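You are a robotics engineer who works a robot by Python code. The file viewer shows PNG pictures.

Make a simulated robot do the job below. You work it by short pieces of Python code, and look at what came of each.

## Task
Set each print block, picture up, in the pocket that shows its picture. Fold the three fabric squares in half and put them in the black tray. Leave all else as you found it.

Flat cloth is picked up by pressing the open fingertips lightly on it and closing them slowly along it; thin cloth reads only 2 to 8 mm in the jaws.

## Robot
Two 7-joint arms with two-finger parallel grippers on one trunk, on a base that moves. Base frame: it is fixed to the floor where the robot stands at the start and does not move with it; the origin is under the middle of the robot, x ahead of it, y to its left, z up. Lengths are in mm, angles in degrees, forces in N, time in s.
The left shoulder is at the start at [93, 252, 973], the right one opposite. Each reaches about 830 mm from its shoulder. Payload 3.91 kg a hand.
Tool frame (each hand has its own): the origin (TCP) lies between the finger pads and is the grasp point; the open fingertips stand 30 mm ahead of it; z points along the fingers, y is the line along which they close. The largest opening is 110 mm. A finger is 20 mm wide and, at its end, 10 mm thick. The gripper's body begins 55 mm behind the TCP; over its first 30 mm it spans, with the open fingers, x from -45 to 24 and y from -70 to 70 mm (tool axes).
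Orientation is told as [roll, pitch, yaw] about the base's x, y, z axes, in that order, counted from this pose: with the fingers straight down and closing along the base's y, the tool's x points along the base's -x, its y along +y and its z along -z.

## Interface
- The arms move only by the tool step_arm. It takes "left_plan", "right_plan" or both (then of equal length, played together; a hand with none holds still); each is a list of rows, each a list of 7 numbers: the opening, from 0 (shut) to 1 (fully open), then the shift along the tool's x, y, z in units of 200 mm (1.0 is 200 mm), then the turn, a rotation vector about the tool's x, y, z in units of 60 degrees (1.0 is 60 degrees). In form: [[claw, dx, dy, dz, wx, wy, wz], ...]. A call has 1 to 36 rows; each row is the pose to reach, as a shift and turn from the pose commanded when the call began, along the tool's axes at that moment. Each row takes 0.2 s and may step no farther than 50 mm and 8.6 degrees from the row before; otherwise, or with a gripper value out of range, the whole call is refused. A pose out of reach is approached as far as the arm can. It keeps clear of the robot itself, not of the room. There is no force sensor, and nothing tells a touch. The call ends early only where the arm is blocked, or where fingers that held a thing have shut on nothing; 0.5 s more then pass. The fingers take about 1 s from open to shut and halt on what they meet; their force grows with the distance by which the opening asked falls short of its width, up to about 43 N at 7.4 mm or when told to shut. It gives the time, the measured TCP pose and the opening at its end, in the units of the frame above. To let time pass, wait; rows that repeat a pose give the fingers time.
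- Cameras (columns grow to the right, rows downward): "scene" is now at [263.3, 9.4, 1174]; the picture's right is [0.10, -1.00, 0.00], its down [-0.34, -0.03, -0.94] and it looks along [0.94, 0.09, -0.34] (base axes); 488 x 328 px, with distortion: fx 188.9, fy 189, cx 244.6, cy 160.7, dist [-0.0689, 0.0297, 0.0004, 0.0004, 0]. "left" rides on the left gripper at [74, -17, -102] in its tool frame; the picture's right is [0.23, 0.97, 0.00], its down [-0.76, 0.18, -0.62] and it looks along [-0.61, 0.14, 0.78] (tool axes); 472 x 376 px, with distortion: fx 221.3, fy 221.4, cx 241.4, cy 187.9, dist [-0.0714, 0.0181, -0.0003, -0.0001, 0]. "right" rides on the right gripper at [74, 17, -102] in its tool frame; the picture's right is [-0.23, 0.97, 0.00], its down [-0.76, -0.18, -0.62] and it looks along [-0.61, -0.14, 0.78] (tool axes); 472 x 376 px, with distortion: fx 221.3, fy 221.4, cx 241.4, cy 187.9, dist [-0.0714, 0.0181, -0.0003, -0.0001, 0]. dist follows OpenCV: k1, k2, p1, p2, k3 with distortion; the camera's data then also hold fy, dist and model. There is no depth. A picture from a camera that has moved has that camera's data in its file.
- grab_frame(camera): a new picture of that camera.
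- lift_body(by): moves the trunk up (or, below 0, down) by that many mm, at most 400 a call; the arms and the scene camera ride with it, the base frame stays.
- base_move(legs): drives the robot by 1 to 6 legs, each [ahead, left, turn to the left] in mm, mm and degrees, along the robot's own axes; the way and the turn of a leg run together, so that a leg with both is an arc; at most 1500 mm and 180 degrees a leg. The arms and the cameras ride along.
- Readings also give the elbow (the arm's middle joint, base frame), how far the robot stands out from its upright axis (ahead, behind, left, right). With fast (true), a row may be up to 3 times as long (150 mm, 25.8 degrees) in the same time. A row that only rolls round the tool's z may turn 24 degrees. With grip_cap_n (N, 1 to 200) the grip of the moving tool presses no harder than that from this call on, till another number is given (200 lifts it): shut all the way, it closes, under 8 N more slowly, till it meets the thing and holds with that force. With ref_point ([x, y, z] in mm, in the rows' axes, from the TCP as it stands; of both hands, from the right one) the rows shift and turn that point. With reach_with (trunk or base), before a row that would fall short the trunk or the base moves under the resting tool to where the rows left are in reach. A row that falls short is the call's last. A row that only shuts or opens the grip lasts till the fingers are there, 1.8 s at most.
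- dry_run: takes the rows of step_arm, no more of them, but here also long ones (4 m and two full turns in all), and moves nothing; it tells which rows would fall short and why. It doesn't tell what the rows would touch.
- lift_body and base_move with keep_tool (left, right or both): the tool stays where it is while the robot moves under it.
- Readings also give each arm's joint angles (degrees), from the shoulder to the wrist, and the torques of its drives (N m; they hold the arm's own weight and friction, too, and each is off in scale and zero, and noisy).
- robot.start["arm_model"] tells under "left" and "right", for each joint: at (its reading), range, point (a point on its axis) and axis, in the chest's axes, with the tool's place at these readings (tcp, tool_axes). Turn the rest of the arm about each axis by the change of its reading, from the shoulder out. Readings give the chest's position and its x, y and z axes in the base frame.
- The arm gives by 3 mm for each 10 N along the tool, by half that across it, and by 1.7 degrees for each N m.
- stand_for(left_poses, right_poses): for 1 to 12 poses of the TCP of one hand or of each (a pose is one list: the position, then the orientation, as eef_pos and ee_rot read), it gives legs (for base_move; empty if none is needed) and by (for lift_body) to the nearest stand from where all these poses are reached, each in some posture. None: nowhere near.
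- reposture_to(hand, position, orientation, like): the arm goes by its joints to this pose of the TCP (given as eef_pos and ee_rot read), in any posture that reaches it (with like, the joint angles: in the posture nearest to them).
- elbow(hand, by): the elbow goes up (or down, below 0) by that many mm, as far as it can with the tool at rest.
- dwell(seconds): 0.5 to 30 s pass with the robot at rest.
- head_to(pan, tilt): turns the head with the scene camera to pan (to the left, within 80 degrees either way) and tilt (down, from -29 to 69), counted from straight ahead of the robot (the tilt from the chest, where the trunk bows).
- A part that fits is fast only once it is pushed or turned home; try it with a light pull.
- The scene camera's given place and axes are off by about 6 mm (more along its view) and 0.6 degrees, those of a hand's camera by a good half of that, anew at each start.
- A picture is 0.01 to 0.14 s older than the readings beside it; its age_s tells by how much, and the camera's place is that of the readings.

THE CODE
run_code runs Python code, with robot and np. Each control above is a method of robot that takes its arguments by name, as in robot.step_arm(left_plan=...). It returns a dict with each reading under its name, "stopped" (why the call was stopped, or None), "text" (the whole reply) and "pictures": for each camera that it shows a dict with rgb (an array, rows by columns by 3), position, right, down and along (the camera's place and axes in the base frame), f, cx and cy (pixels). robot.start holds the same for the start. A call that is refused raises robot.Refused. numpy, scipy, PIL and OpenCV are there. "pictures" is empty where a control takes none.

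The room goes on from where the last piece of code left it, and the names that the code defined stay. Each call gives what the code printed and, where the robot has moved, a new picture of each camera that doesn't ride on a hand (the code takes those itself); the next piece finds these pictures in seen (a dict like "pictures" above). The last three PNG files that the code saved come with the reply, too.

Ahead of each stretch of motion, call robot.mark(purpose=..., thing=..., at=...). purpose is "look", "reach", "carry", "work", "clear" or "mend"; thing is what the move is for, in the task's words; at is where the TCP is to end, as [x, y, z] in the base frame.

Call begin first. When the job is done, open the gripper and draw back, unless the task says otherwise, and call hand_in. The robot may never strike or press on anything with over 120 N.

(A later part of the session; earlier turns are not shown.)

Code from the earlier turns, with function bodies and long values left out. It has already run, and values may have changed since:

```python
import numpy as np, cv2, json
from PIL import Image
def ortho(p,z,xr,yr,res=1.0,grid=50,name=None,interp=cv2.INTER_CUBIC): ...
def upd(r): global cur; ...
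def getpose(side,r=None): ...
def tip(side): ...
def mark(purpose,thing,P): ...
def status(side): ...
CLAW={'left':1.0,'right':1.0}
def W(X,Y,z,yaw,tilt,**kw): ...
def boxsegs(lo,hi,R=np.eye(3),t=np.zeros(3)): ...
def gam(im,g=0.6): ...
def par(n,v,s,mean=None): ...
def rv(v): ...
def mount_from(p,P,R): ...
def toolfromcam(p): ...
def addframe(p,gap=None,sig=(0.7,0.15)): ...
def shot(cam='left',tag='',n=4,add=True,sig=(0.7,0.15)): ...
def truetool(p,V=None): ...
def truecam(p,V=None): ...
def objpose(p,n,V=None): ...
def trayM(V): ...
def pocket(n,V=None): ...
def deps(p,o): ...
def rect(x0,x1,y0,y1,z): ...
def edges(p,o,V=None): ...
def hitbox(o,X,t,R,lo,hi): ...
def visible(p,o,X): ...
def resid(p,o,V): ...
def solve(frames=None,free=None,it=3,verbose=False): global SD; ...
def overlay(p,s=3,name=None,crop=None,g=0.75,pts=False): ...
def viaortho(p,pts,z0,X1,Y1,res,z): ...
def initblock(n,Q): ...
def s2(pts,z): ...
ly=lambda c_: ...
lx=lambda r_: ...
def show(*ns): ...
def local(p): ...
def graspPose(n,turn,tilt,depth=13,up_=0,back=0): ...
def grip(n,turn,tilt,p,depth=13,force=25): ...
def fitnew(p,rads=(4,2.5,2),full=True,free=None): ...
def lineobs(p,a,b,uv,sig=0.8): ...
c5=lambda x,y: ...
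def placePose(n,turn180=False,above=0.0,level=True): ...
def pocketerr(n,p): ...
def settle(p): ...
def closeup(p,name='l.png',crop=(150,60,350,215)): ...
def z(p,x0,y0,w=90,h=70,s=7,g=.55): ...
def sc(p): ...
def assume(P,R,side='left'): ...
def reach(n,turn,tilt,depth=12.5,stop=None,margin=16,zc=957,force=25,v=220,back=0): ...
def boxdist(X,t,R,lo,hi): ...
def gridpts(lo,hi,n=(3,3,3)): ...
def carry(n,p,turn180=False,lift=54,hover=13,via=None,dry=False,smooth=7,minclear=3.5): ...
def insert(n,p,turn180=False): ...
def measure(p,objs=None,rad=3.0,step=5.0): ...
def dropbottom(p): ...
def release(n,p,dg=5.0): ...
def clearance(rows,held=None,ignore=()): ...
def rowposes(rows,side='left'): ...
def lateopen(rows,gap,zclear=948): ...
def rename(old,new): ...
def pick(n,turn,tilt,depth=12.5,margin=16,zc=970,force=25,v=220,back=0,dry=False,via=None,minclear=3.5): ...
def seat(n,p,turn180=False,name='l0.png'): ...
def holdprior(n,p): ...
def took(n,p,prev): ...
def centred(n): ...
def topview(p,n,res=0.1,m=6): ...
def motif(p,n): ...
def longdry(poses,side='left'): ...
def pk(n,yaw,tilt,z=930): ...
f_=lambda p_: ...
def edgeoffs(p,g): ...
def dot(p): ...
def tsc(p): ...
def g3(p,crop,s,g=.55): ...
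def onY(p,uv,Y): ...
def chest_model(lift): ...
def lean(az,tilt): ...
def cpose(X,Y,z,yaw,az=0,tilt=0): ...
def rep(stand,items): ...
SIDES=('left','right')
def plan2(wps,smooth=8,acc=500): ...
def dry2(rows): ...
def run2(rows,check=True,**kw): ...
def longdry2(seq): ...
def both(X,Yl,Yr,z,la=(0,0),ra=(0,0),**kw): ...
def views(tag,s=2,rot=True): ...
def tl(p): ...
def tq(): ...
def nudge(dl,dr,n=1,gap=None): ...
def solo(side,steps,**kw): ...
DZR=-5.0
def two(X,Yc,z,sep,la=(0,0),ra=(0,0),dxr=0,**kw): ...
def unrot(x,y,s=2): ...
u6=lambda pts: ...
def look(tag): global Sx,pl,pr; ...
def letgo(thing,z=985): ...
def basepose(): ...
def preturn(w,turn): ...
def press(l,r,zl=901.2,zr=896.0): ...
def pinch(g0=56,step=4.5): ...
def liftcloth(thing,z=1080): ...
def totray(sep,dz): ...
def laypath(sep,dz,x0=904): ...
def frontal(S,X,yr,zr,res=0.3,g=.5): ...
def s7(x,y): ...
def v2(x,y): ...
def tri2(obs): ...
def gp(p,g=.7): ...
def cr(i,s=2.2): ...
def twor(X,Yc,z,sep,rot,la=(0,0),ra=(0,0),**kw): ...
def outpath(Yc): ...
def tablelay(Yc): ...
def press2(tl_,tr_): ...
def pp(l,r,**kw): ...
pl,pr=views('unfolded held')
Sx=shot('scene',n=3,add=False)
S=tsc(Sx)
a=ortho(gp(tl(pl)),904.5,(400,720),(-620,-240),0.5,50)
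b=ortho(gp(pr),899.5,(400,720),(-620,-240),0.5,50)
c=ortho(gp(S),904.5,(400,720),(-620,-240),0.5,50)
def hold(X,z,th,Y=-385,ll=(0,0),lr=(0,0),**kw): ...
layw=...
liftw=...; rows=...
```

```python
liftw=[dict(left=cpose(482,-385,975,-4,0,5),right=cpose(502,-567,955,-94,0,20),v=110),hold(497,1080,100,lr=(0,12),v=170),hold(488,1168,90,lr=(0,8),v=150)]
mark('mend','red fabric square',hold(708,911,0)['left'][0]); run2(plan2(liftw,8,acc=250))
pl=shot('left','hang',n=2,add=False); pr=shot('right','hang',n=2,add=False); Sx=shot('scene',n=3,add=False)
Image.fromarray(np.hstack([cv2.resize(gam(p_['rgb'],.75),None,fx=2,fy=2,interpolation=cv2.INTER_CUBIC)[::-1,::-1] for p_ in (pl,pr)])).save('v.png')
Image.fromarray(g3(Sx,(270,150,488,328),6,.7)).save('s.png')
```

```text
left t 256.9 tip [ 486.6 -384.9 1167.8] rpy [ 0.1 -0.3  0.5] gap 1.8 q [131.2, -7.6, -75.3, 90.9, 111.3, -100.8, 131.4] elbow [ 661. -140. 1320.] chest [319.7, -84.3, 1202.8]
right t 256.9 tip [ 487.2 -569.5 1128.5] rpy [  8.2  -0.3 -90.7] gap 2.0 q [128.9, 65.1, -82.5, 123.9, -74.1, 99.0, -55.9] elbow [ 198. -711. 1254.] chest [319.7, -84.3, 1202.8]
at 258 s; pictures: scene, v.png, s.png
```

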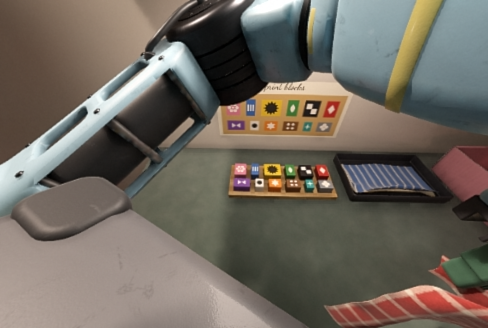

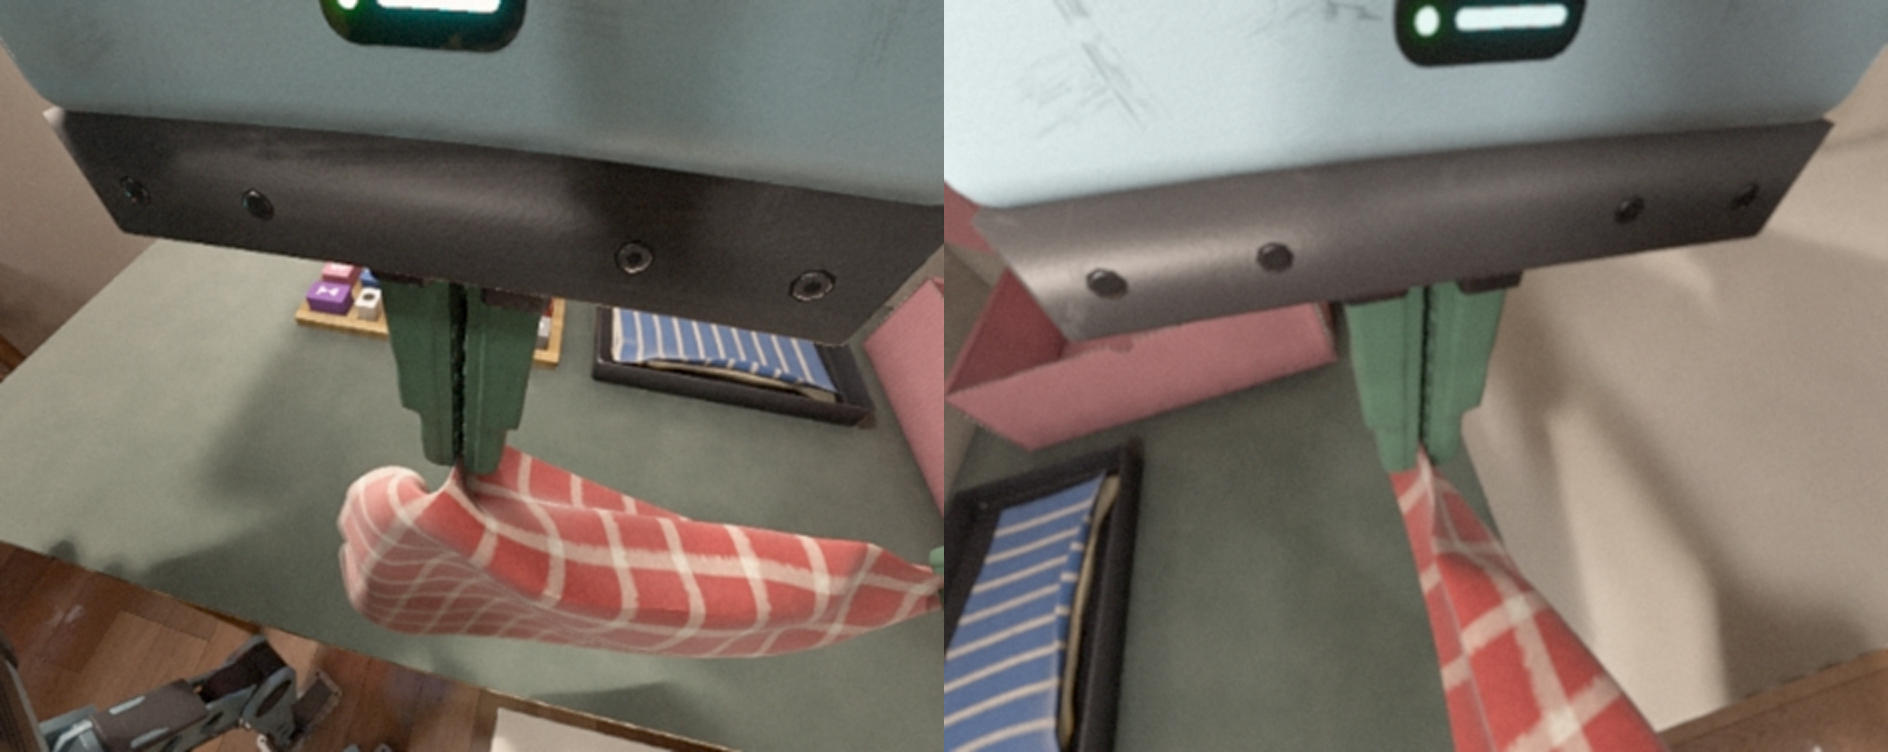

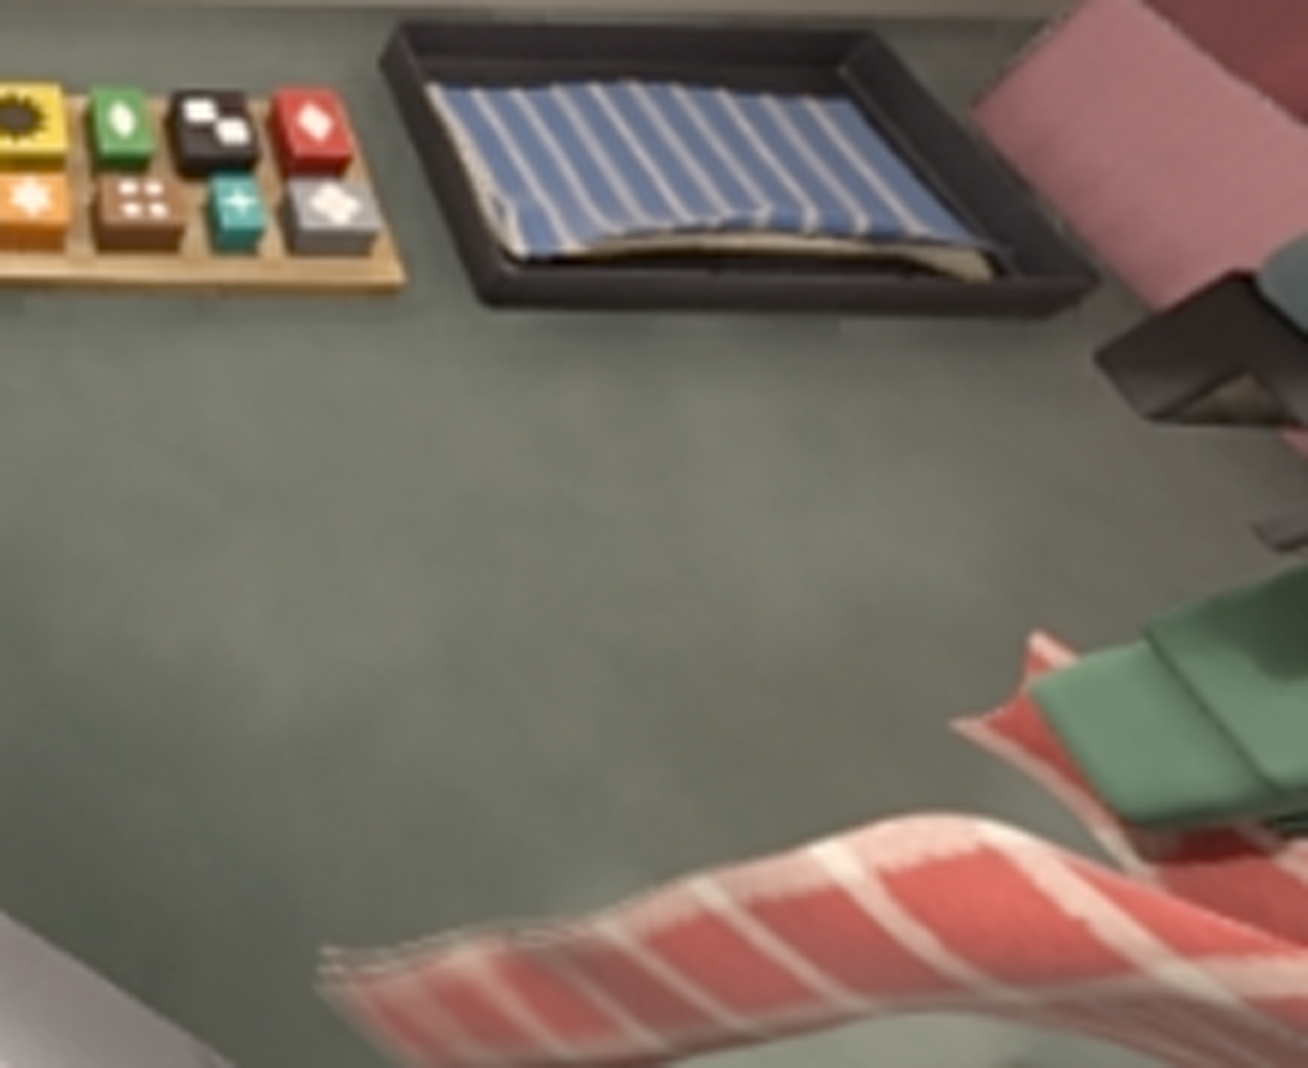

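```python
layw=[hold(492,1140,88,lr=(0,8),v=100),hold(525,1096,80,lr=(0,7),v=120),hold(597,1018,60,lr=(0,5),v=130),hold(664,950,30,lr=(0,2),v=120),hold(700,920,8,v=80),hold(710,912,0,v=50)]
rows=plan2(layw,6,acc=250); print(len(rows['left'])); run2(rows)
pl,pr=views('laid open'); Sx=shot('scene',n=3,add=False); Image.fromarray(g3(Sx,(270,150,488,328),6,.7)).save('s.png')
S=tsc(Sx); Image.fromarray(ortho(gp(S),904.5,(430,760),(-640,-260),0.4,50)).save('o.png')
```

```text
18
left t 262.0 tip [ 710.1 -385.7  911.3] rpy [-0.4  0.4  0.7] gap 1.8 q [106.6, 7.3, -96.5, 78.2, 88.3, -82.1, 99.6] elbow [ 730.  -79. 1173.] chest [319.7, -84.0, 1203.1]
right t 262.0 tip [ 677.1 -569.   908.6] rpy [  0.4   0.  -91. ] gap 2.0 q [106.6, 32.8, -96.3, 82.5, -92.0, 81.1, -66.7] elbow [ 383. -657. 1175.] chest [319.7, -84.0, 1203.1]
at 262 s; pictures: scene, v.png, s.png, o.png
```

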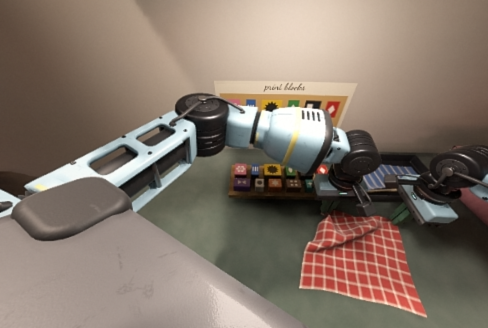

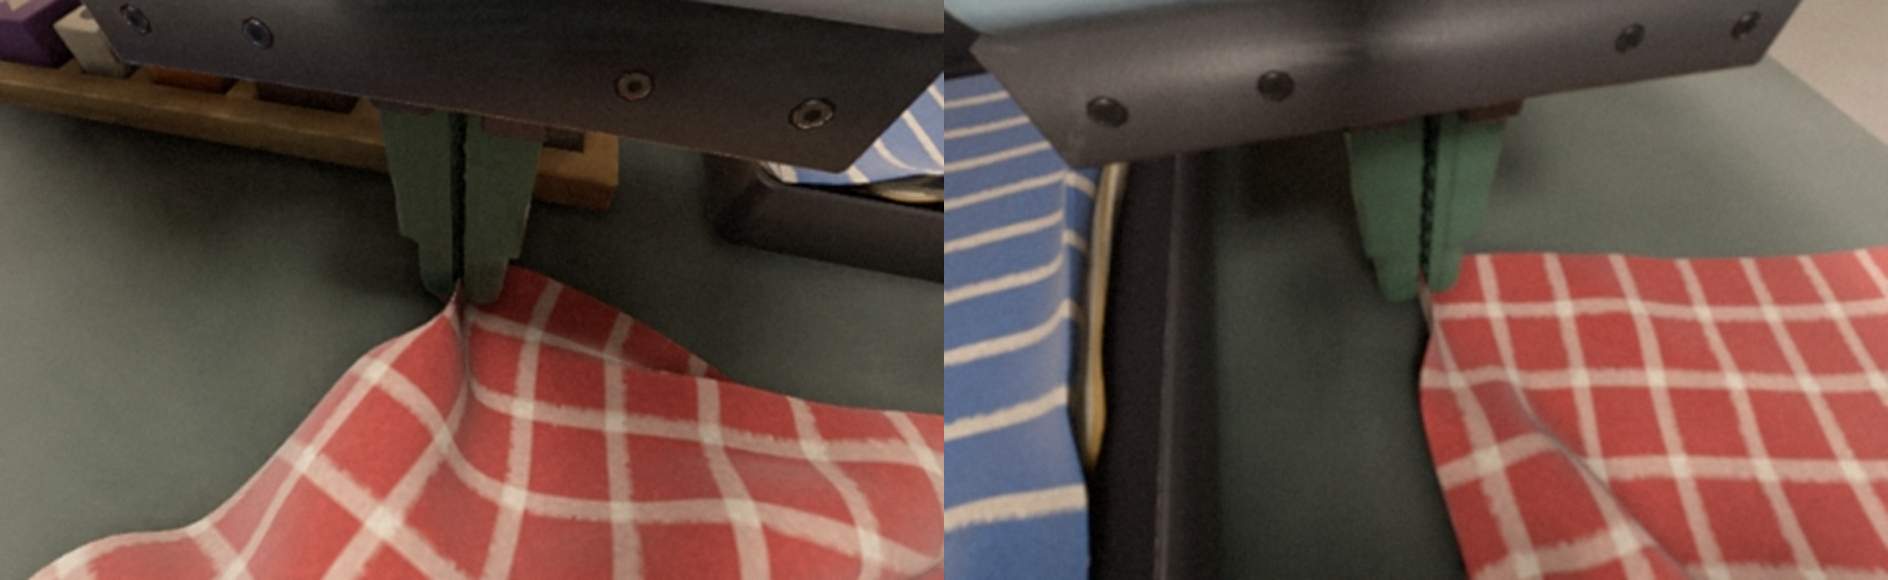

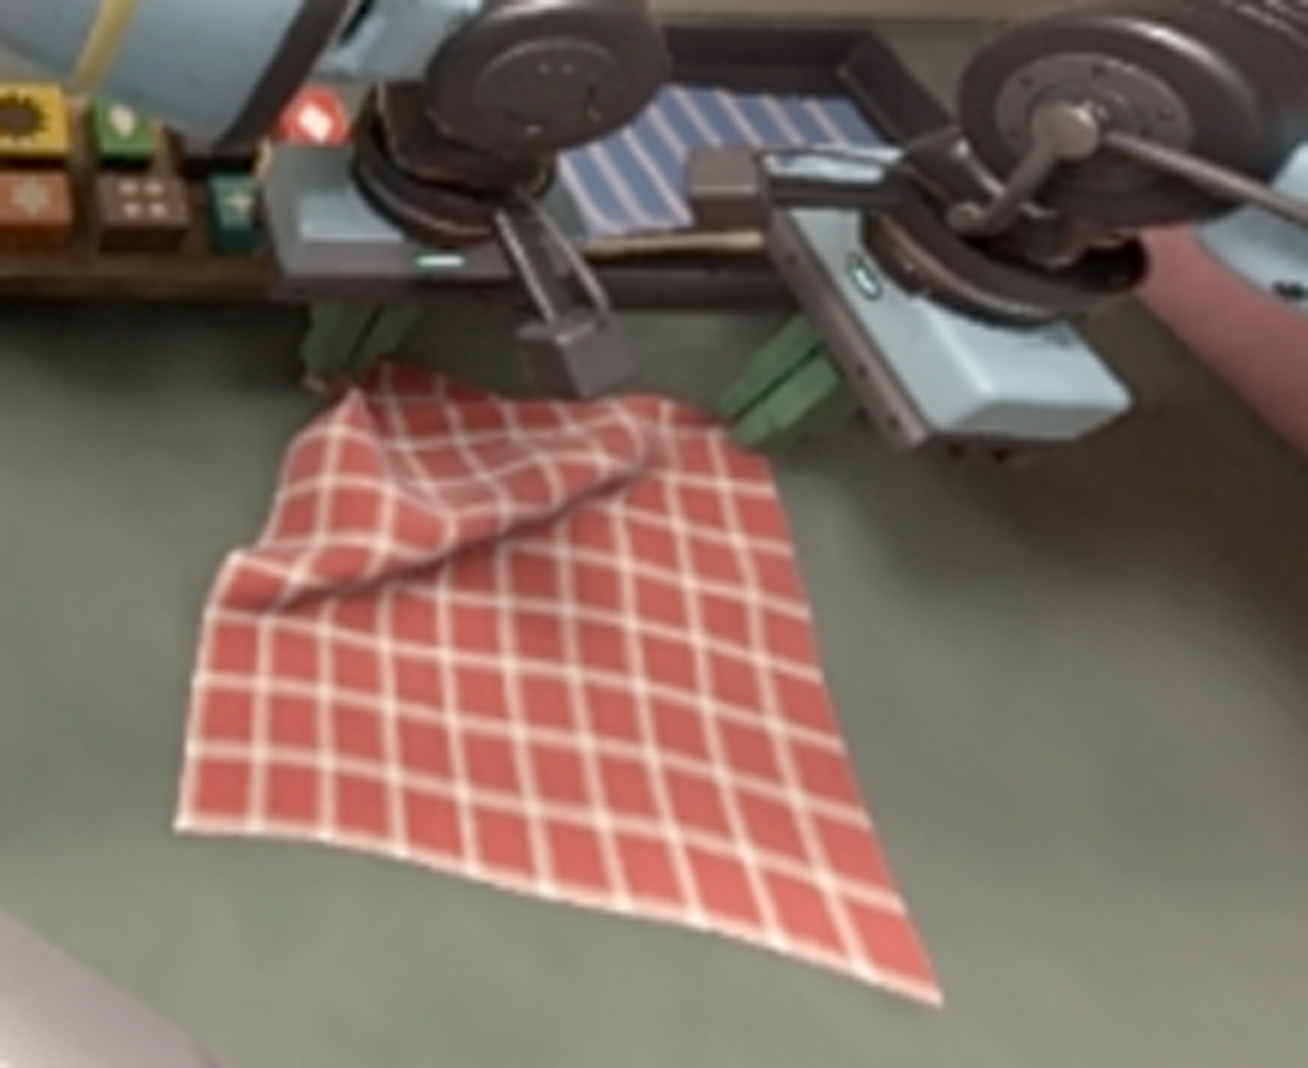

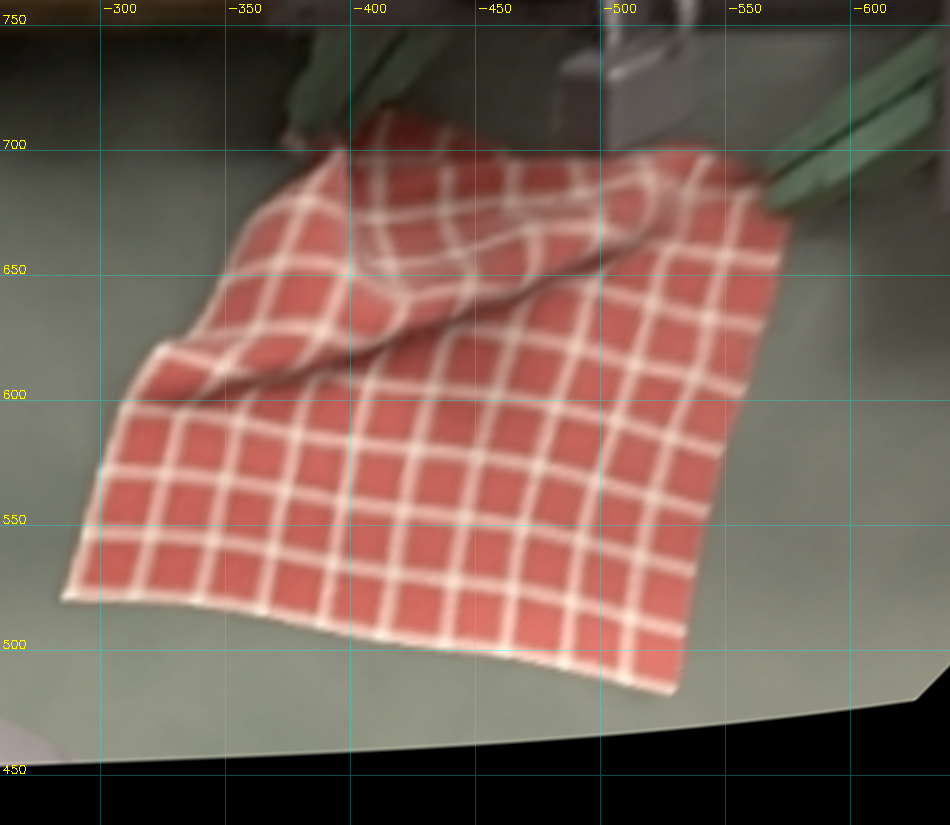

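```python
Pl,Rl=getpose('left'); Pr,Rr=getpose('right')
for s in SIDES: CLAW[s]=38/110
w=[dict(left=(Pl+[0,0,4],Rl),right=(Pr+[0,0,4],Rr),v=15),dict(left=(Pl+[0,3,45],Rl),right=(Pr+[0,0,45],Rr),v=90),
   dict(left=cpose(622,-330,958,-98),right=cpose(603,-535,953,-98),v=230)]
rows=plan2(w,4)
for s in SIDES: rows[s]=[[20/110,0,0,-0.2/200,0,0,0],[38/110,0,0,-0.5/200,0,0,0]]+rows[s]
print(len(rows['left']))
mark('mend','red fabric square',cpose(622,-330,903,-98)[0]); run2(rows)
pl,pr=views('pre red 2'); Sx=shot('scene',n=3,add=False); Image.fromarray(g3(Sx,(270,150,488,328),6,.7)).save('s.png')
a=ortho(gp(tl(pl)),904.5,(450,770),(-480,-260),0.35,50); b=ortho(gp(pr),899.5,(450,770),(-640,-420),0.35,50)
Image.fromarray(np.hstack([a,b])).save('o.png')
```

```text
20
left t 267.1 tip [ 622.2 -329.5  957.8] rpy [  0.1   0.2 -98.3] gap 37.8 q [111.1, 13.3, -94.3, 104.5, 90.0, -86.0, 20.6] elbow [ 743.  -47. 1201.] chest [319.7, -84.3, 1203.3]
right t 267.1 tip [ 603.  -536.2  951.9] rpy [ -0.5   0.3 -97.9] gap 37.9 q [111.3, 42.5, -95.8, 104.5, -89.8, 85.1, -47.9] elbow [ 335. -685. 1199.] chest [319.7, -84.3, 1203.3]
at 267 s; pictures: scene, v.png, s.png, o.png
```

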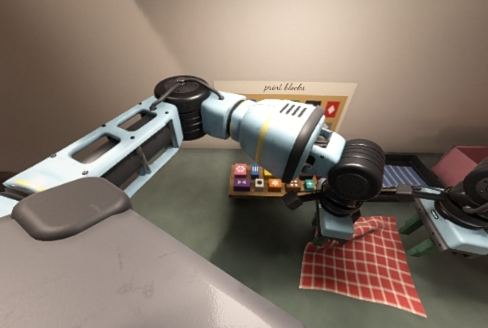

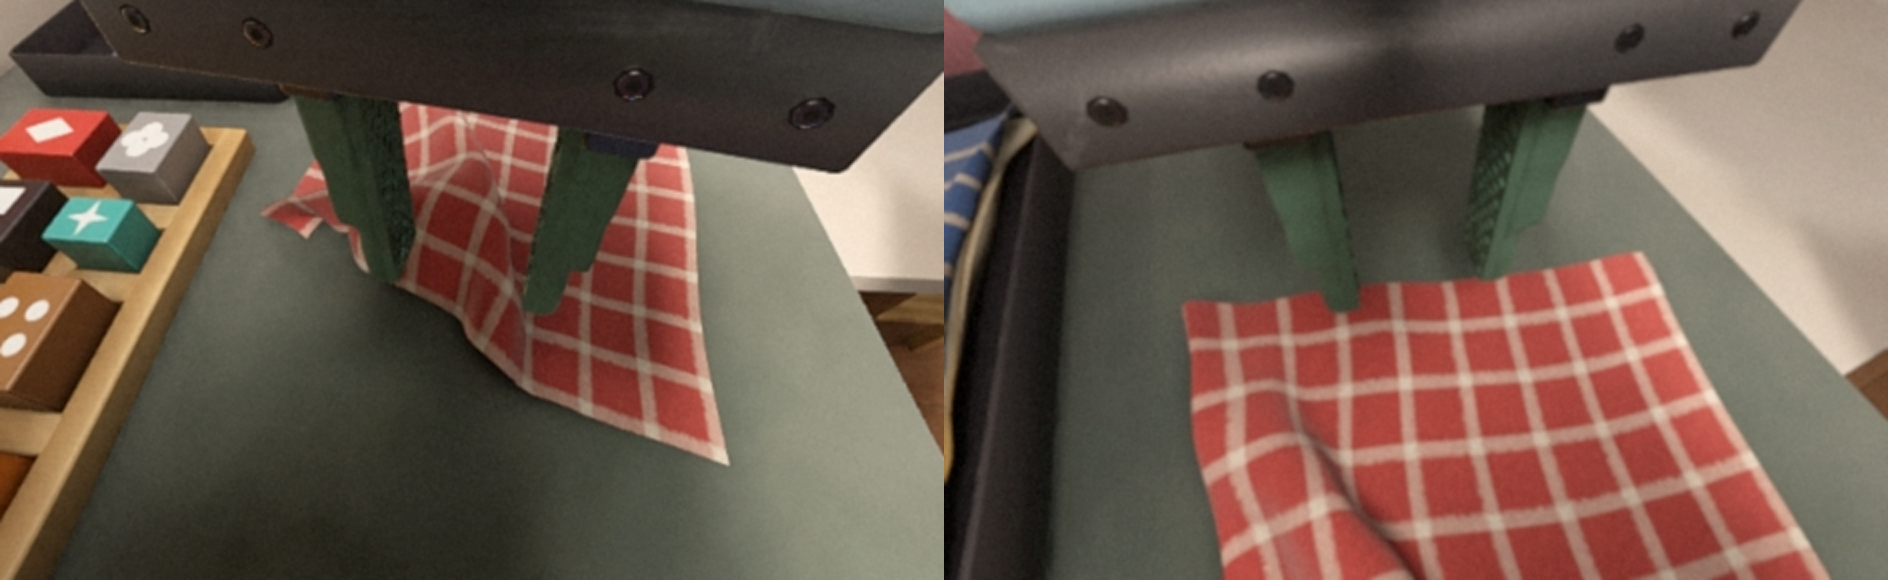

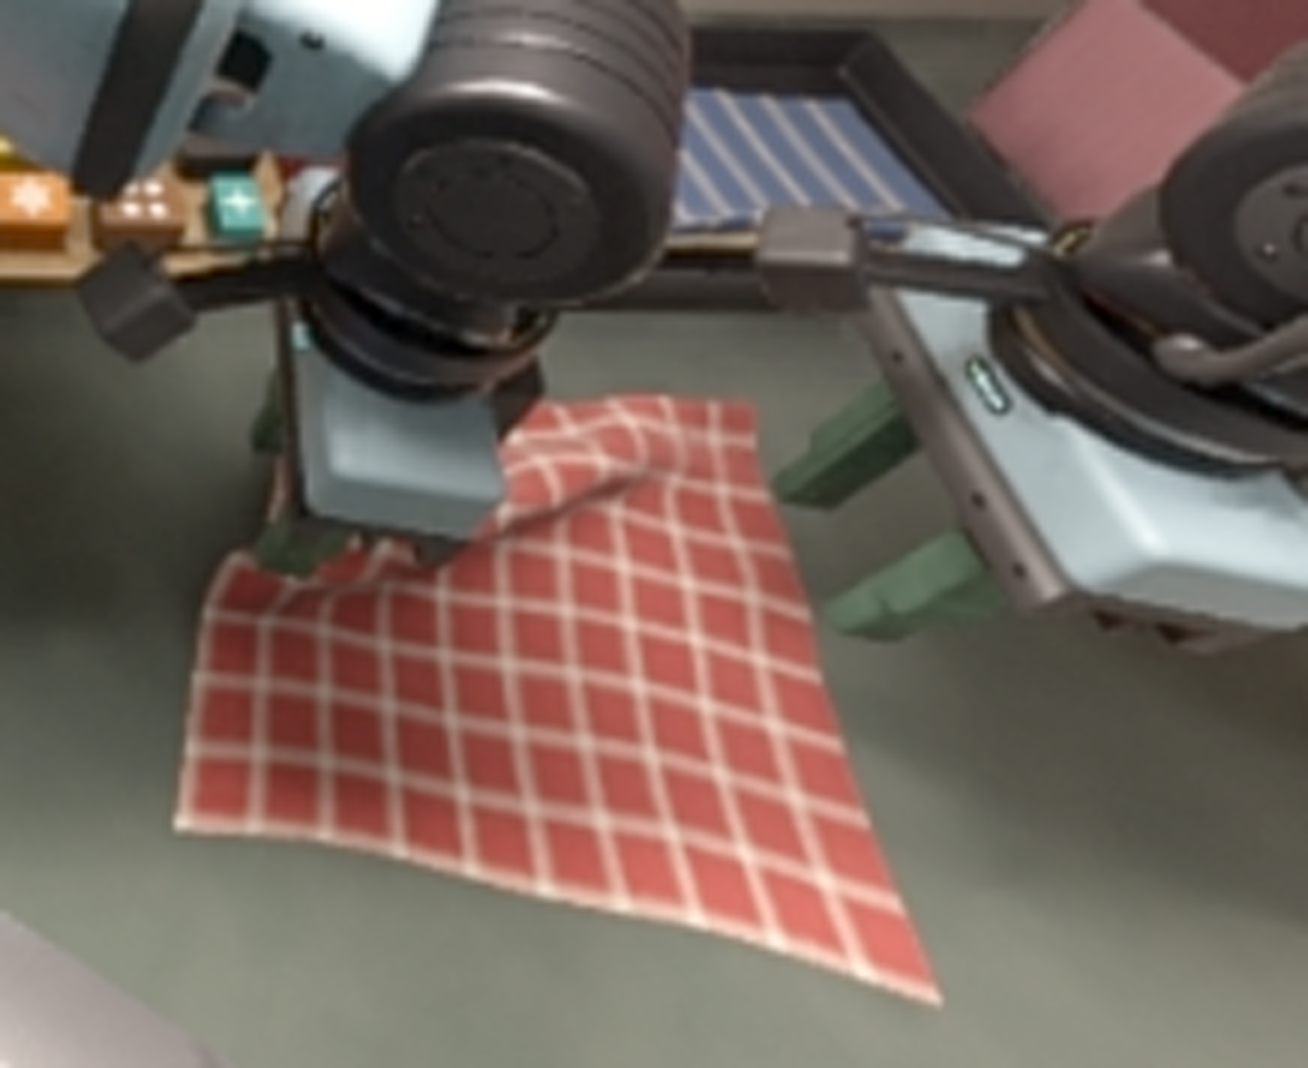

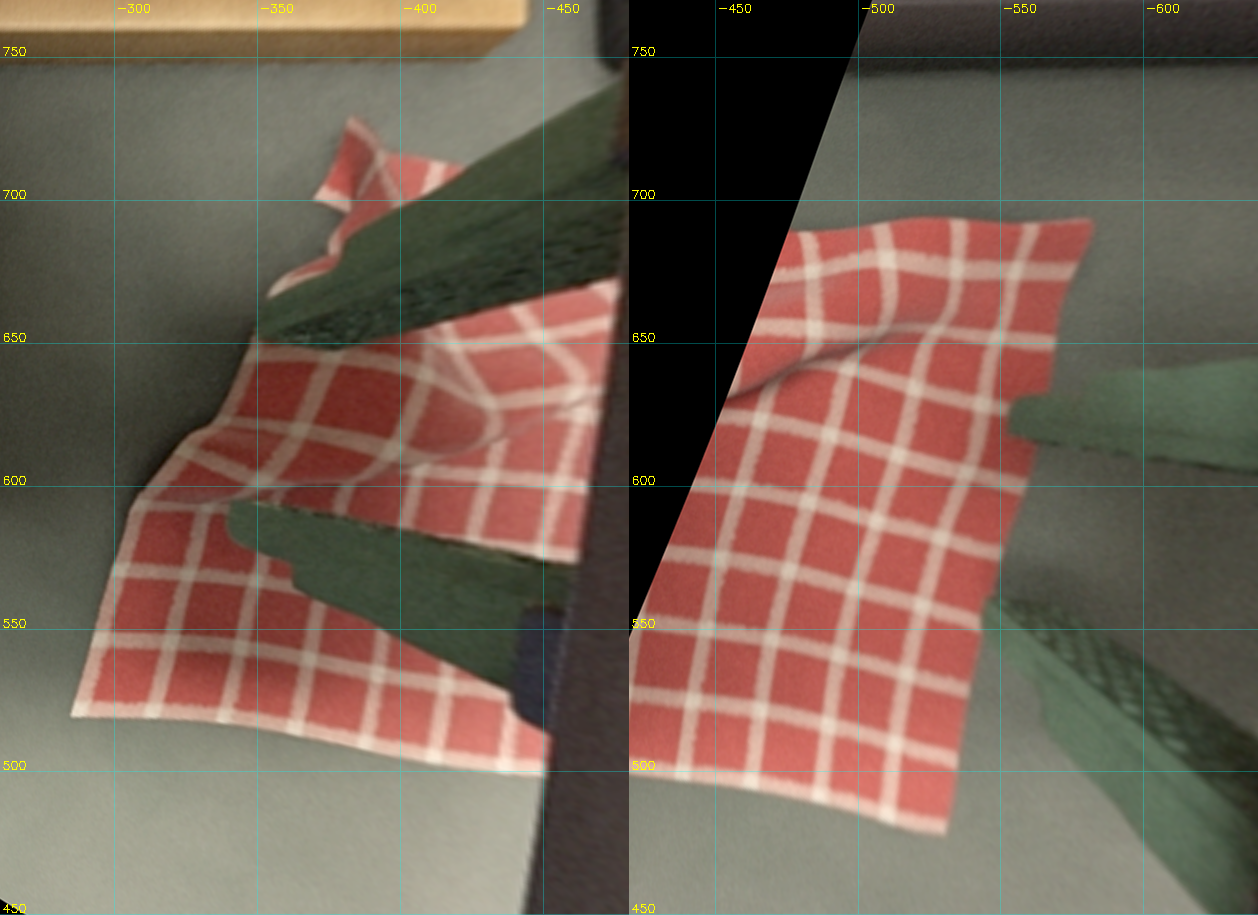

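```python
Rp=getpose('right')
def lw(X,Y,z,yaw,**kw): return dict(left=cpose(X,Y,z,yaw),right=Rp,**kw)
w=[lw(560,-322,935,-100,v=130),lw(556,-321,916,-100,v=80),lw(556,-321,902.0,-100,v=30)]
mark('mend','red fabric square',cpose(526,-315,902,-94)[0]); run2(plan2(w,2)); print('off',tip('left')[2]-902)
P0,R0=getpose('left'); z0=P0[2]
# rows are counted from the commanded pose, so the light press is kept during the stroke
def rel(d,yaw): return [38/110]+list(R0.T@np.array(d,float)/200)+[0,0,-yaw/60]
L_=[rel([-30*f_,6*f_,0],6*f_) for f_ in (0.1,0.3,0.55,0.8,0.95,1)]+[rel([-30,6,6],6),rel([-28,6,20],6),rel([-15,4,35],6),rel([10,0,44],5),rel([32,-3,46],4),rel([42,-5,46],4)]
L_=[[float(x) for x in r_] for r_ in L_]
upd(robot.step_arm(left_plan=L_)); status('left')
pl,pr=views('smoothed'); Sx=shot('scene',n=3,add=False); Image.fromarray(g3(Sx,(270,150,488,328),6,.7)).save('s.png')
a=ortho(gp(tl(pl)),904.5,(450,770),(-480,-260),0.35,50); b=ortho(gp(pr),899.5,(450,770),(-640,-420),0.35,50)
Image.fromarray(np.hstack([a,b])).save('o.png')
```

```text
left t 268.8 tip [ 555.4 -321.4  904.1] rpy [  0.    0.1 -99.9] gap 37.8 q [105.5, 8.5, -98.7, 110.8, 82.5, -83.0, 30.8] elbow [ 731.  -72. 1166.] chest [319.2, -84.0, 1203.5]
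right t 268.8 tip [ 603.  -535.8  952.3] rpy [ -0.5   0.3 -97.9] gap 37.9 q [111.2, 42.5, -95.8, 104.4, -89.8, 85.1, -47.9] elbow [ 335. -684. 1199.] chest [319.2, -84.0, 1203.5]
off 2.100045692601384
left t 271.7 tip [ 598.  -325.9  948.2] rpy [ -0.1  -0.1 -95.8] gap 37.8 q [109.7, 12.3, -94.6, 107.7, 88.3, -85.5, 27.4] elbow [ 742.  -53. 1192.] chest [319.5, -84.2, 1203.5]
at 272 s; pictures: scene, v.png, s.png, o.png
```

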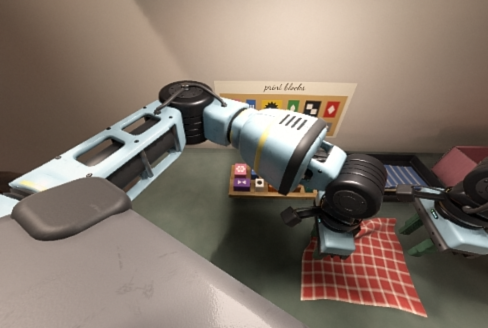

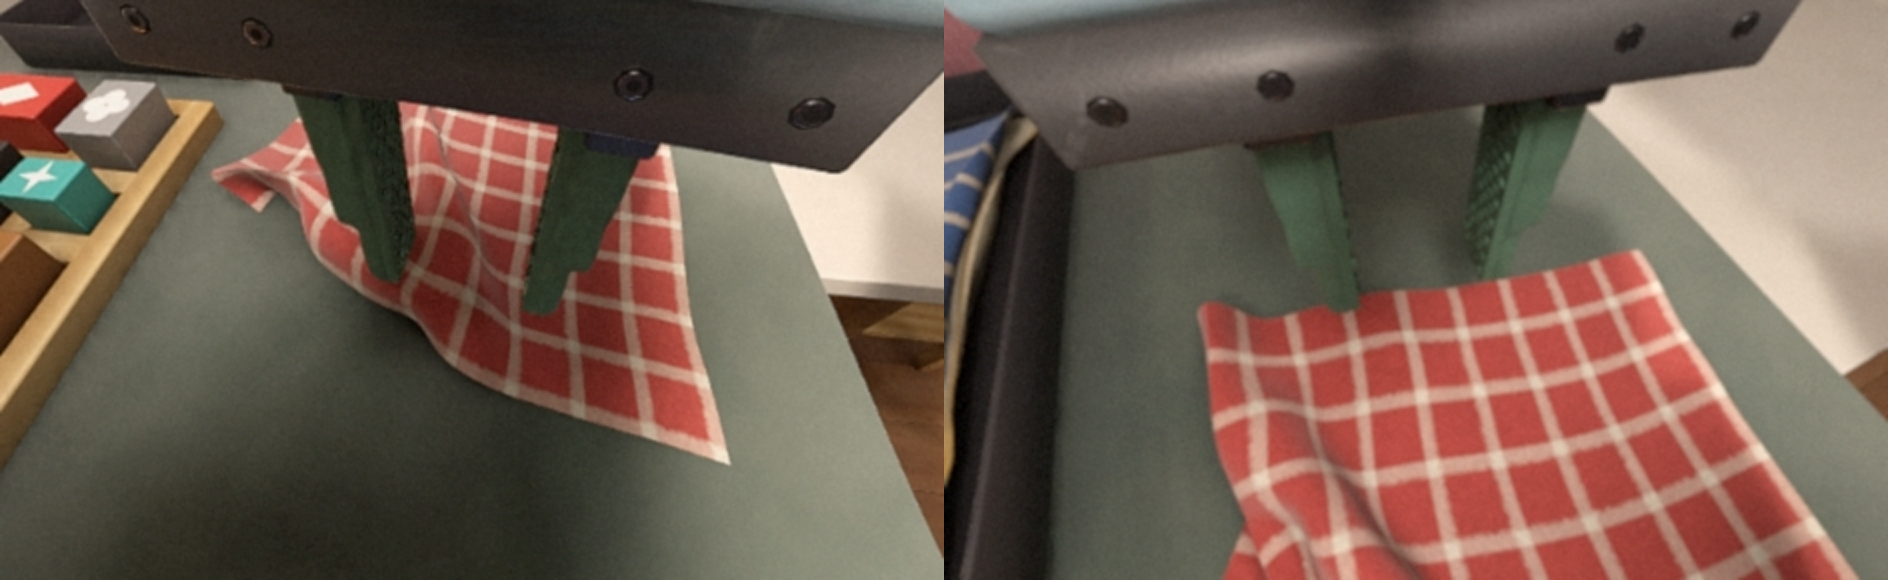

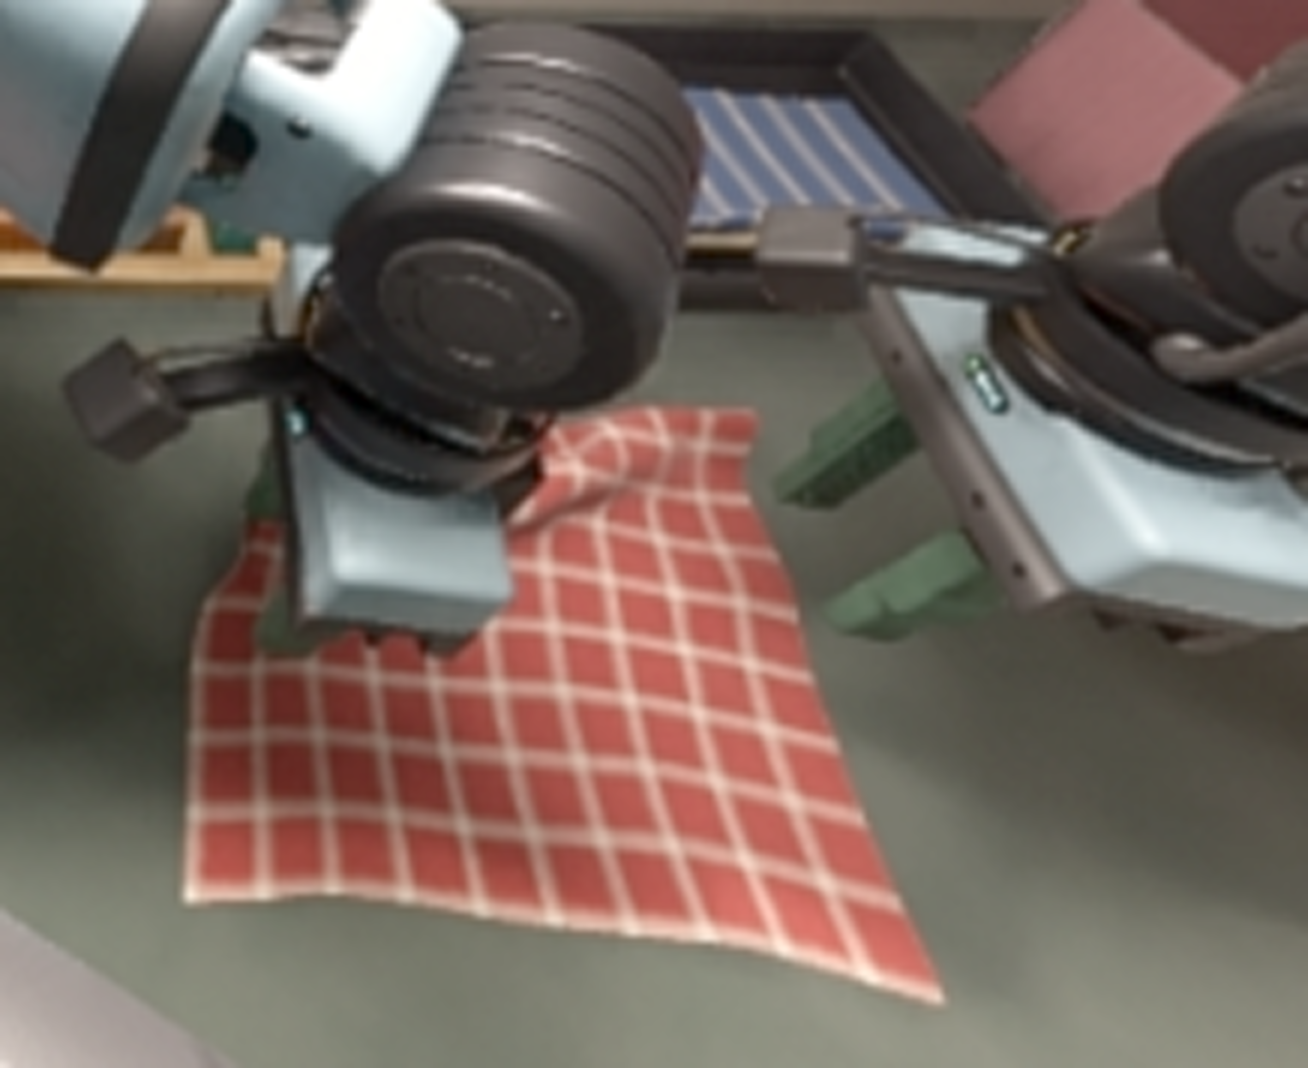

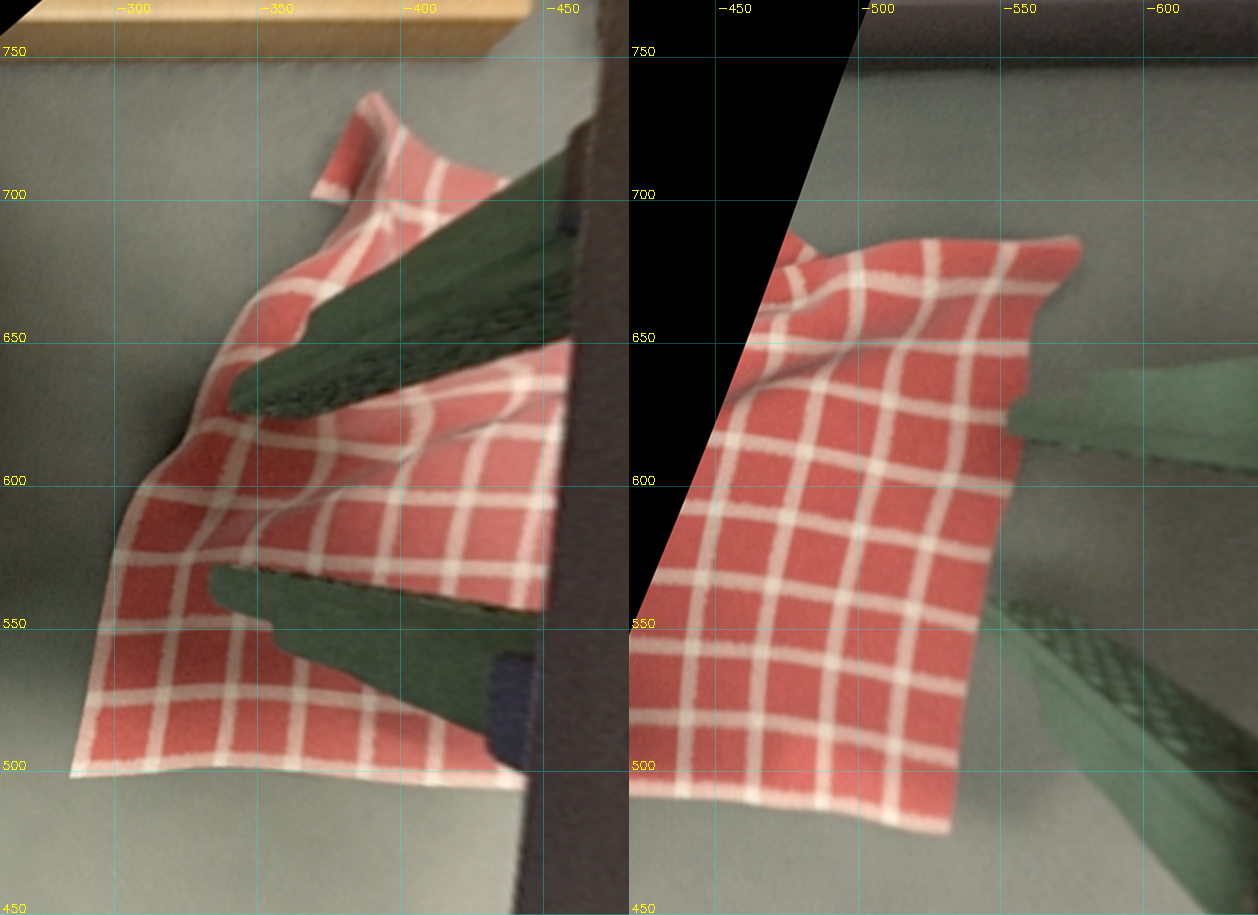

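```python
S=tsc(Sx); L=tl(pl)
def s6(x,y): return [270+(x+.5)/6-.5,150+(y+.5)/6-.5]
print('edge10',tri2([(S,s6(186,900)),(L,v2(729,463))]))
print('edge8',tri2([(S,s6(193,742)),(L,v2(578,412))]))
print('edge7',tri2([(S,s6(197,672)),(L,v2(512,393))]))
print('edge6',tri2([(S,s6(208,604)),(L,v2(448,360))]))
print('edge5',tri2([(S,s6(244,543)),(L,v2(403,313))]))
a=cv2.resize(gam(pl['rgb'],.6)[70:200,170:340],None,fx=6,fy=6,interpolation=cv2.INTER_CUBIC)[::-1,::-1]
b=g3(Sx,(295,225,335,277),15,.6)
Image.fromarray(np.hstack([a,b])).save('z.png')
```

```text
edge10 (array([ 498.7, -284.8,  905.6]), [0.4, 0.4])
edge8 (array([ 549.8, -296.8,  901.6]), [0.1, 0.1])
edge7 (array([ 574.6, -301.2,  902.8]), [0.7, 0.7])
edge6 (array([ 599.9, -309.4,  905.6]), [0.4, 0.4])
edge5 (array([ 619.8, -323.4,  916.7]), [2.4, 2.4])
at 272 s; pictures: z.png
```

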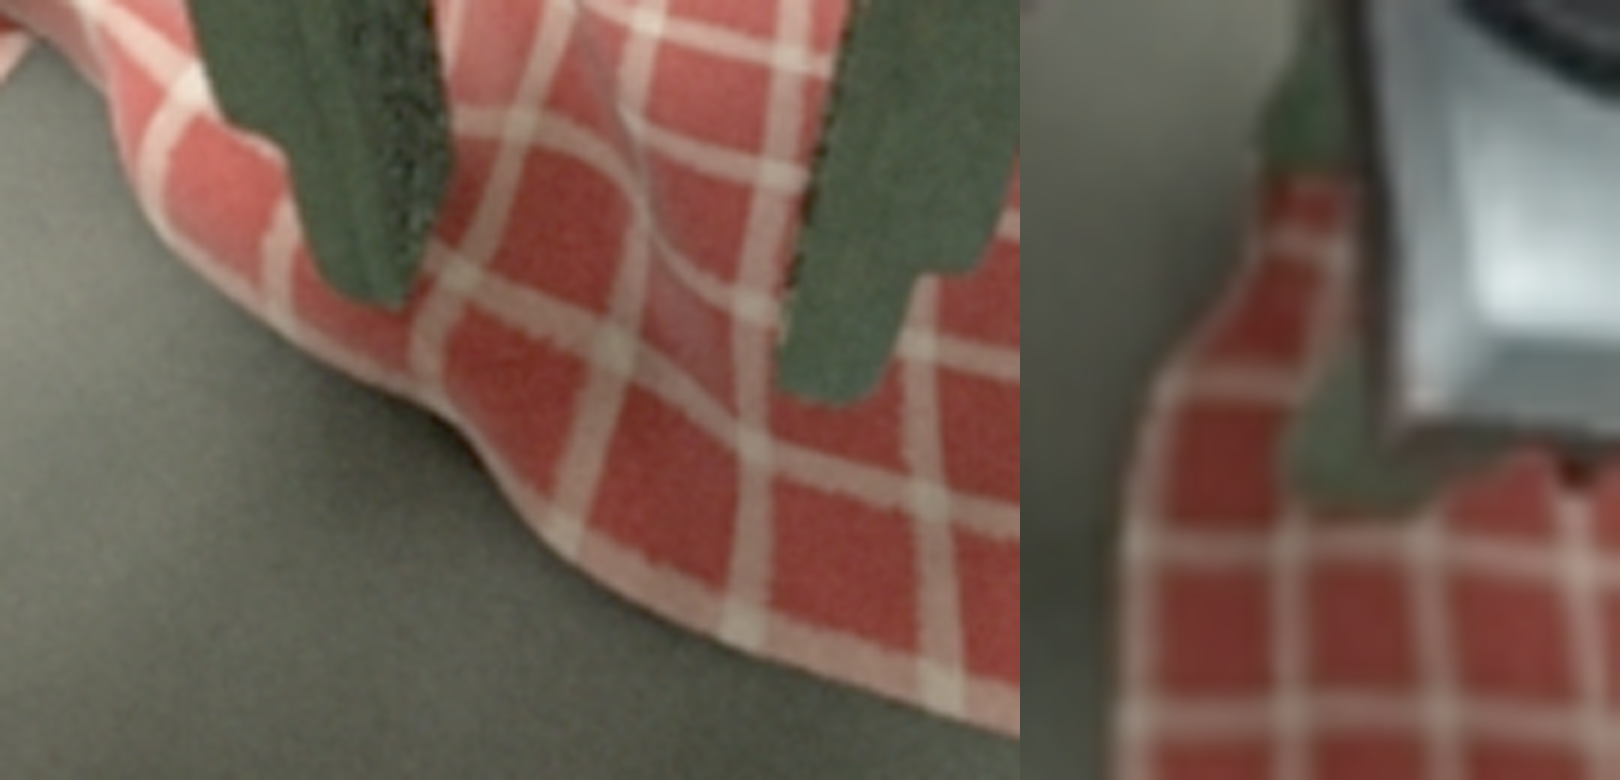

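```python
CLAW['left']=CLAW['right']=38/110
tl_=cpose(612.5,-335,901.2,-103); tr_=cpose(602.5,-532,896.0,-101)
w=[dict(left=cpose(612.5,-335,930,-103),right=cpose(602.5,-532,922,-101),v=70),dict(left=cpose(612.5,-335,912,-103),right=cpose(602.5,-532,907,-101),v=45),dict(left=tl_,right=tr_,v=25)]
mark('mend','red fabric square',tl_[0]); run2(plan2(w,2)); tq()
print(getpose('left')[0]-tl_[0],getpose('right')[0]-tr_[0])
pl,pr=views('red pressed 2')
a=ortho(gp(tl(pl)),904.5,(540,690),(-400,-280),0.17,50); b=ortho(gp(pr),899.5,(530,680),(-580,-460),0.17,50)
Image.fromarray(np.hstack([a,b])).save('o.png')
```

```text
left t 273.6 tip [ 613.  -335.5  904.2] rpy [   0.4    0.  -103.1] gap 37.7 q [105.6, 11.3, -97.9, 102.8, 83.5, -82.6, 16.9] elbow [ 738.  -57. 1167.] chest [318.9, -83.7, 1203.9]
right t 273.6 tip [ 602.7 -531.5  898.5] rpy [   0.3   -0.2 -101.1] gap 37.8 q [105.8, 41.6, -98.1, 104.0, -96.0, 80.1, -43.5] elbow [ 338. -682. 1173.] chest [318.9, -83.7, 1203.9]
left [14.53, -0.91, 7.38, 0.54, 0.49, 0.26, -0.1]
right [14.06, -1.47, 5.37, 0.85, 0.02, -0.27, -0.1]
[ 0.25 -0.46  3.  ] [0.02 0.67 2.5 ]
at 274 s; pictures: scene, v.png, o.png
```

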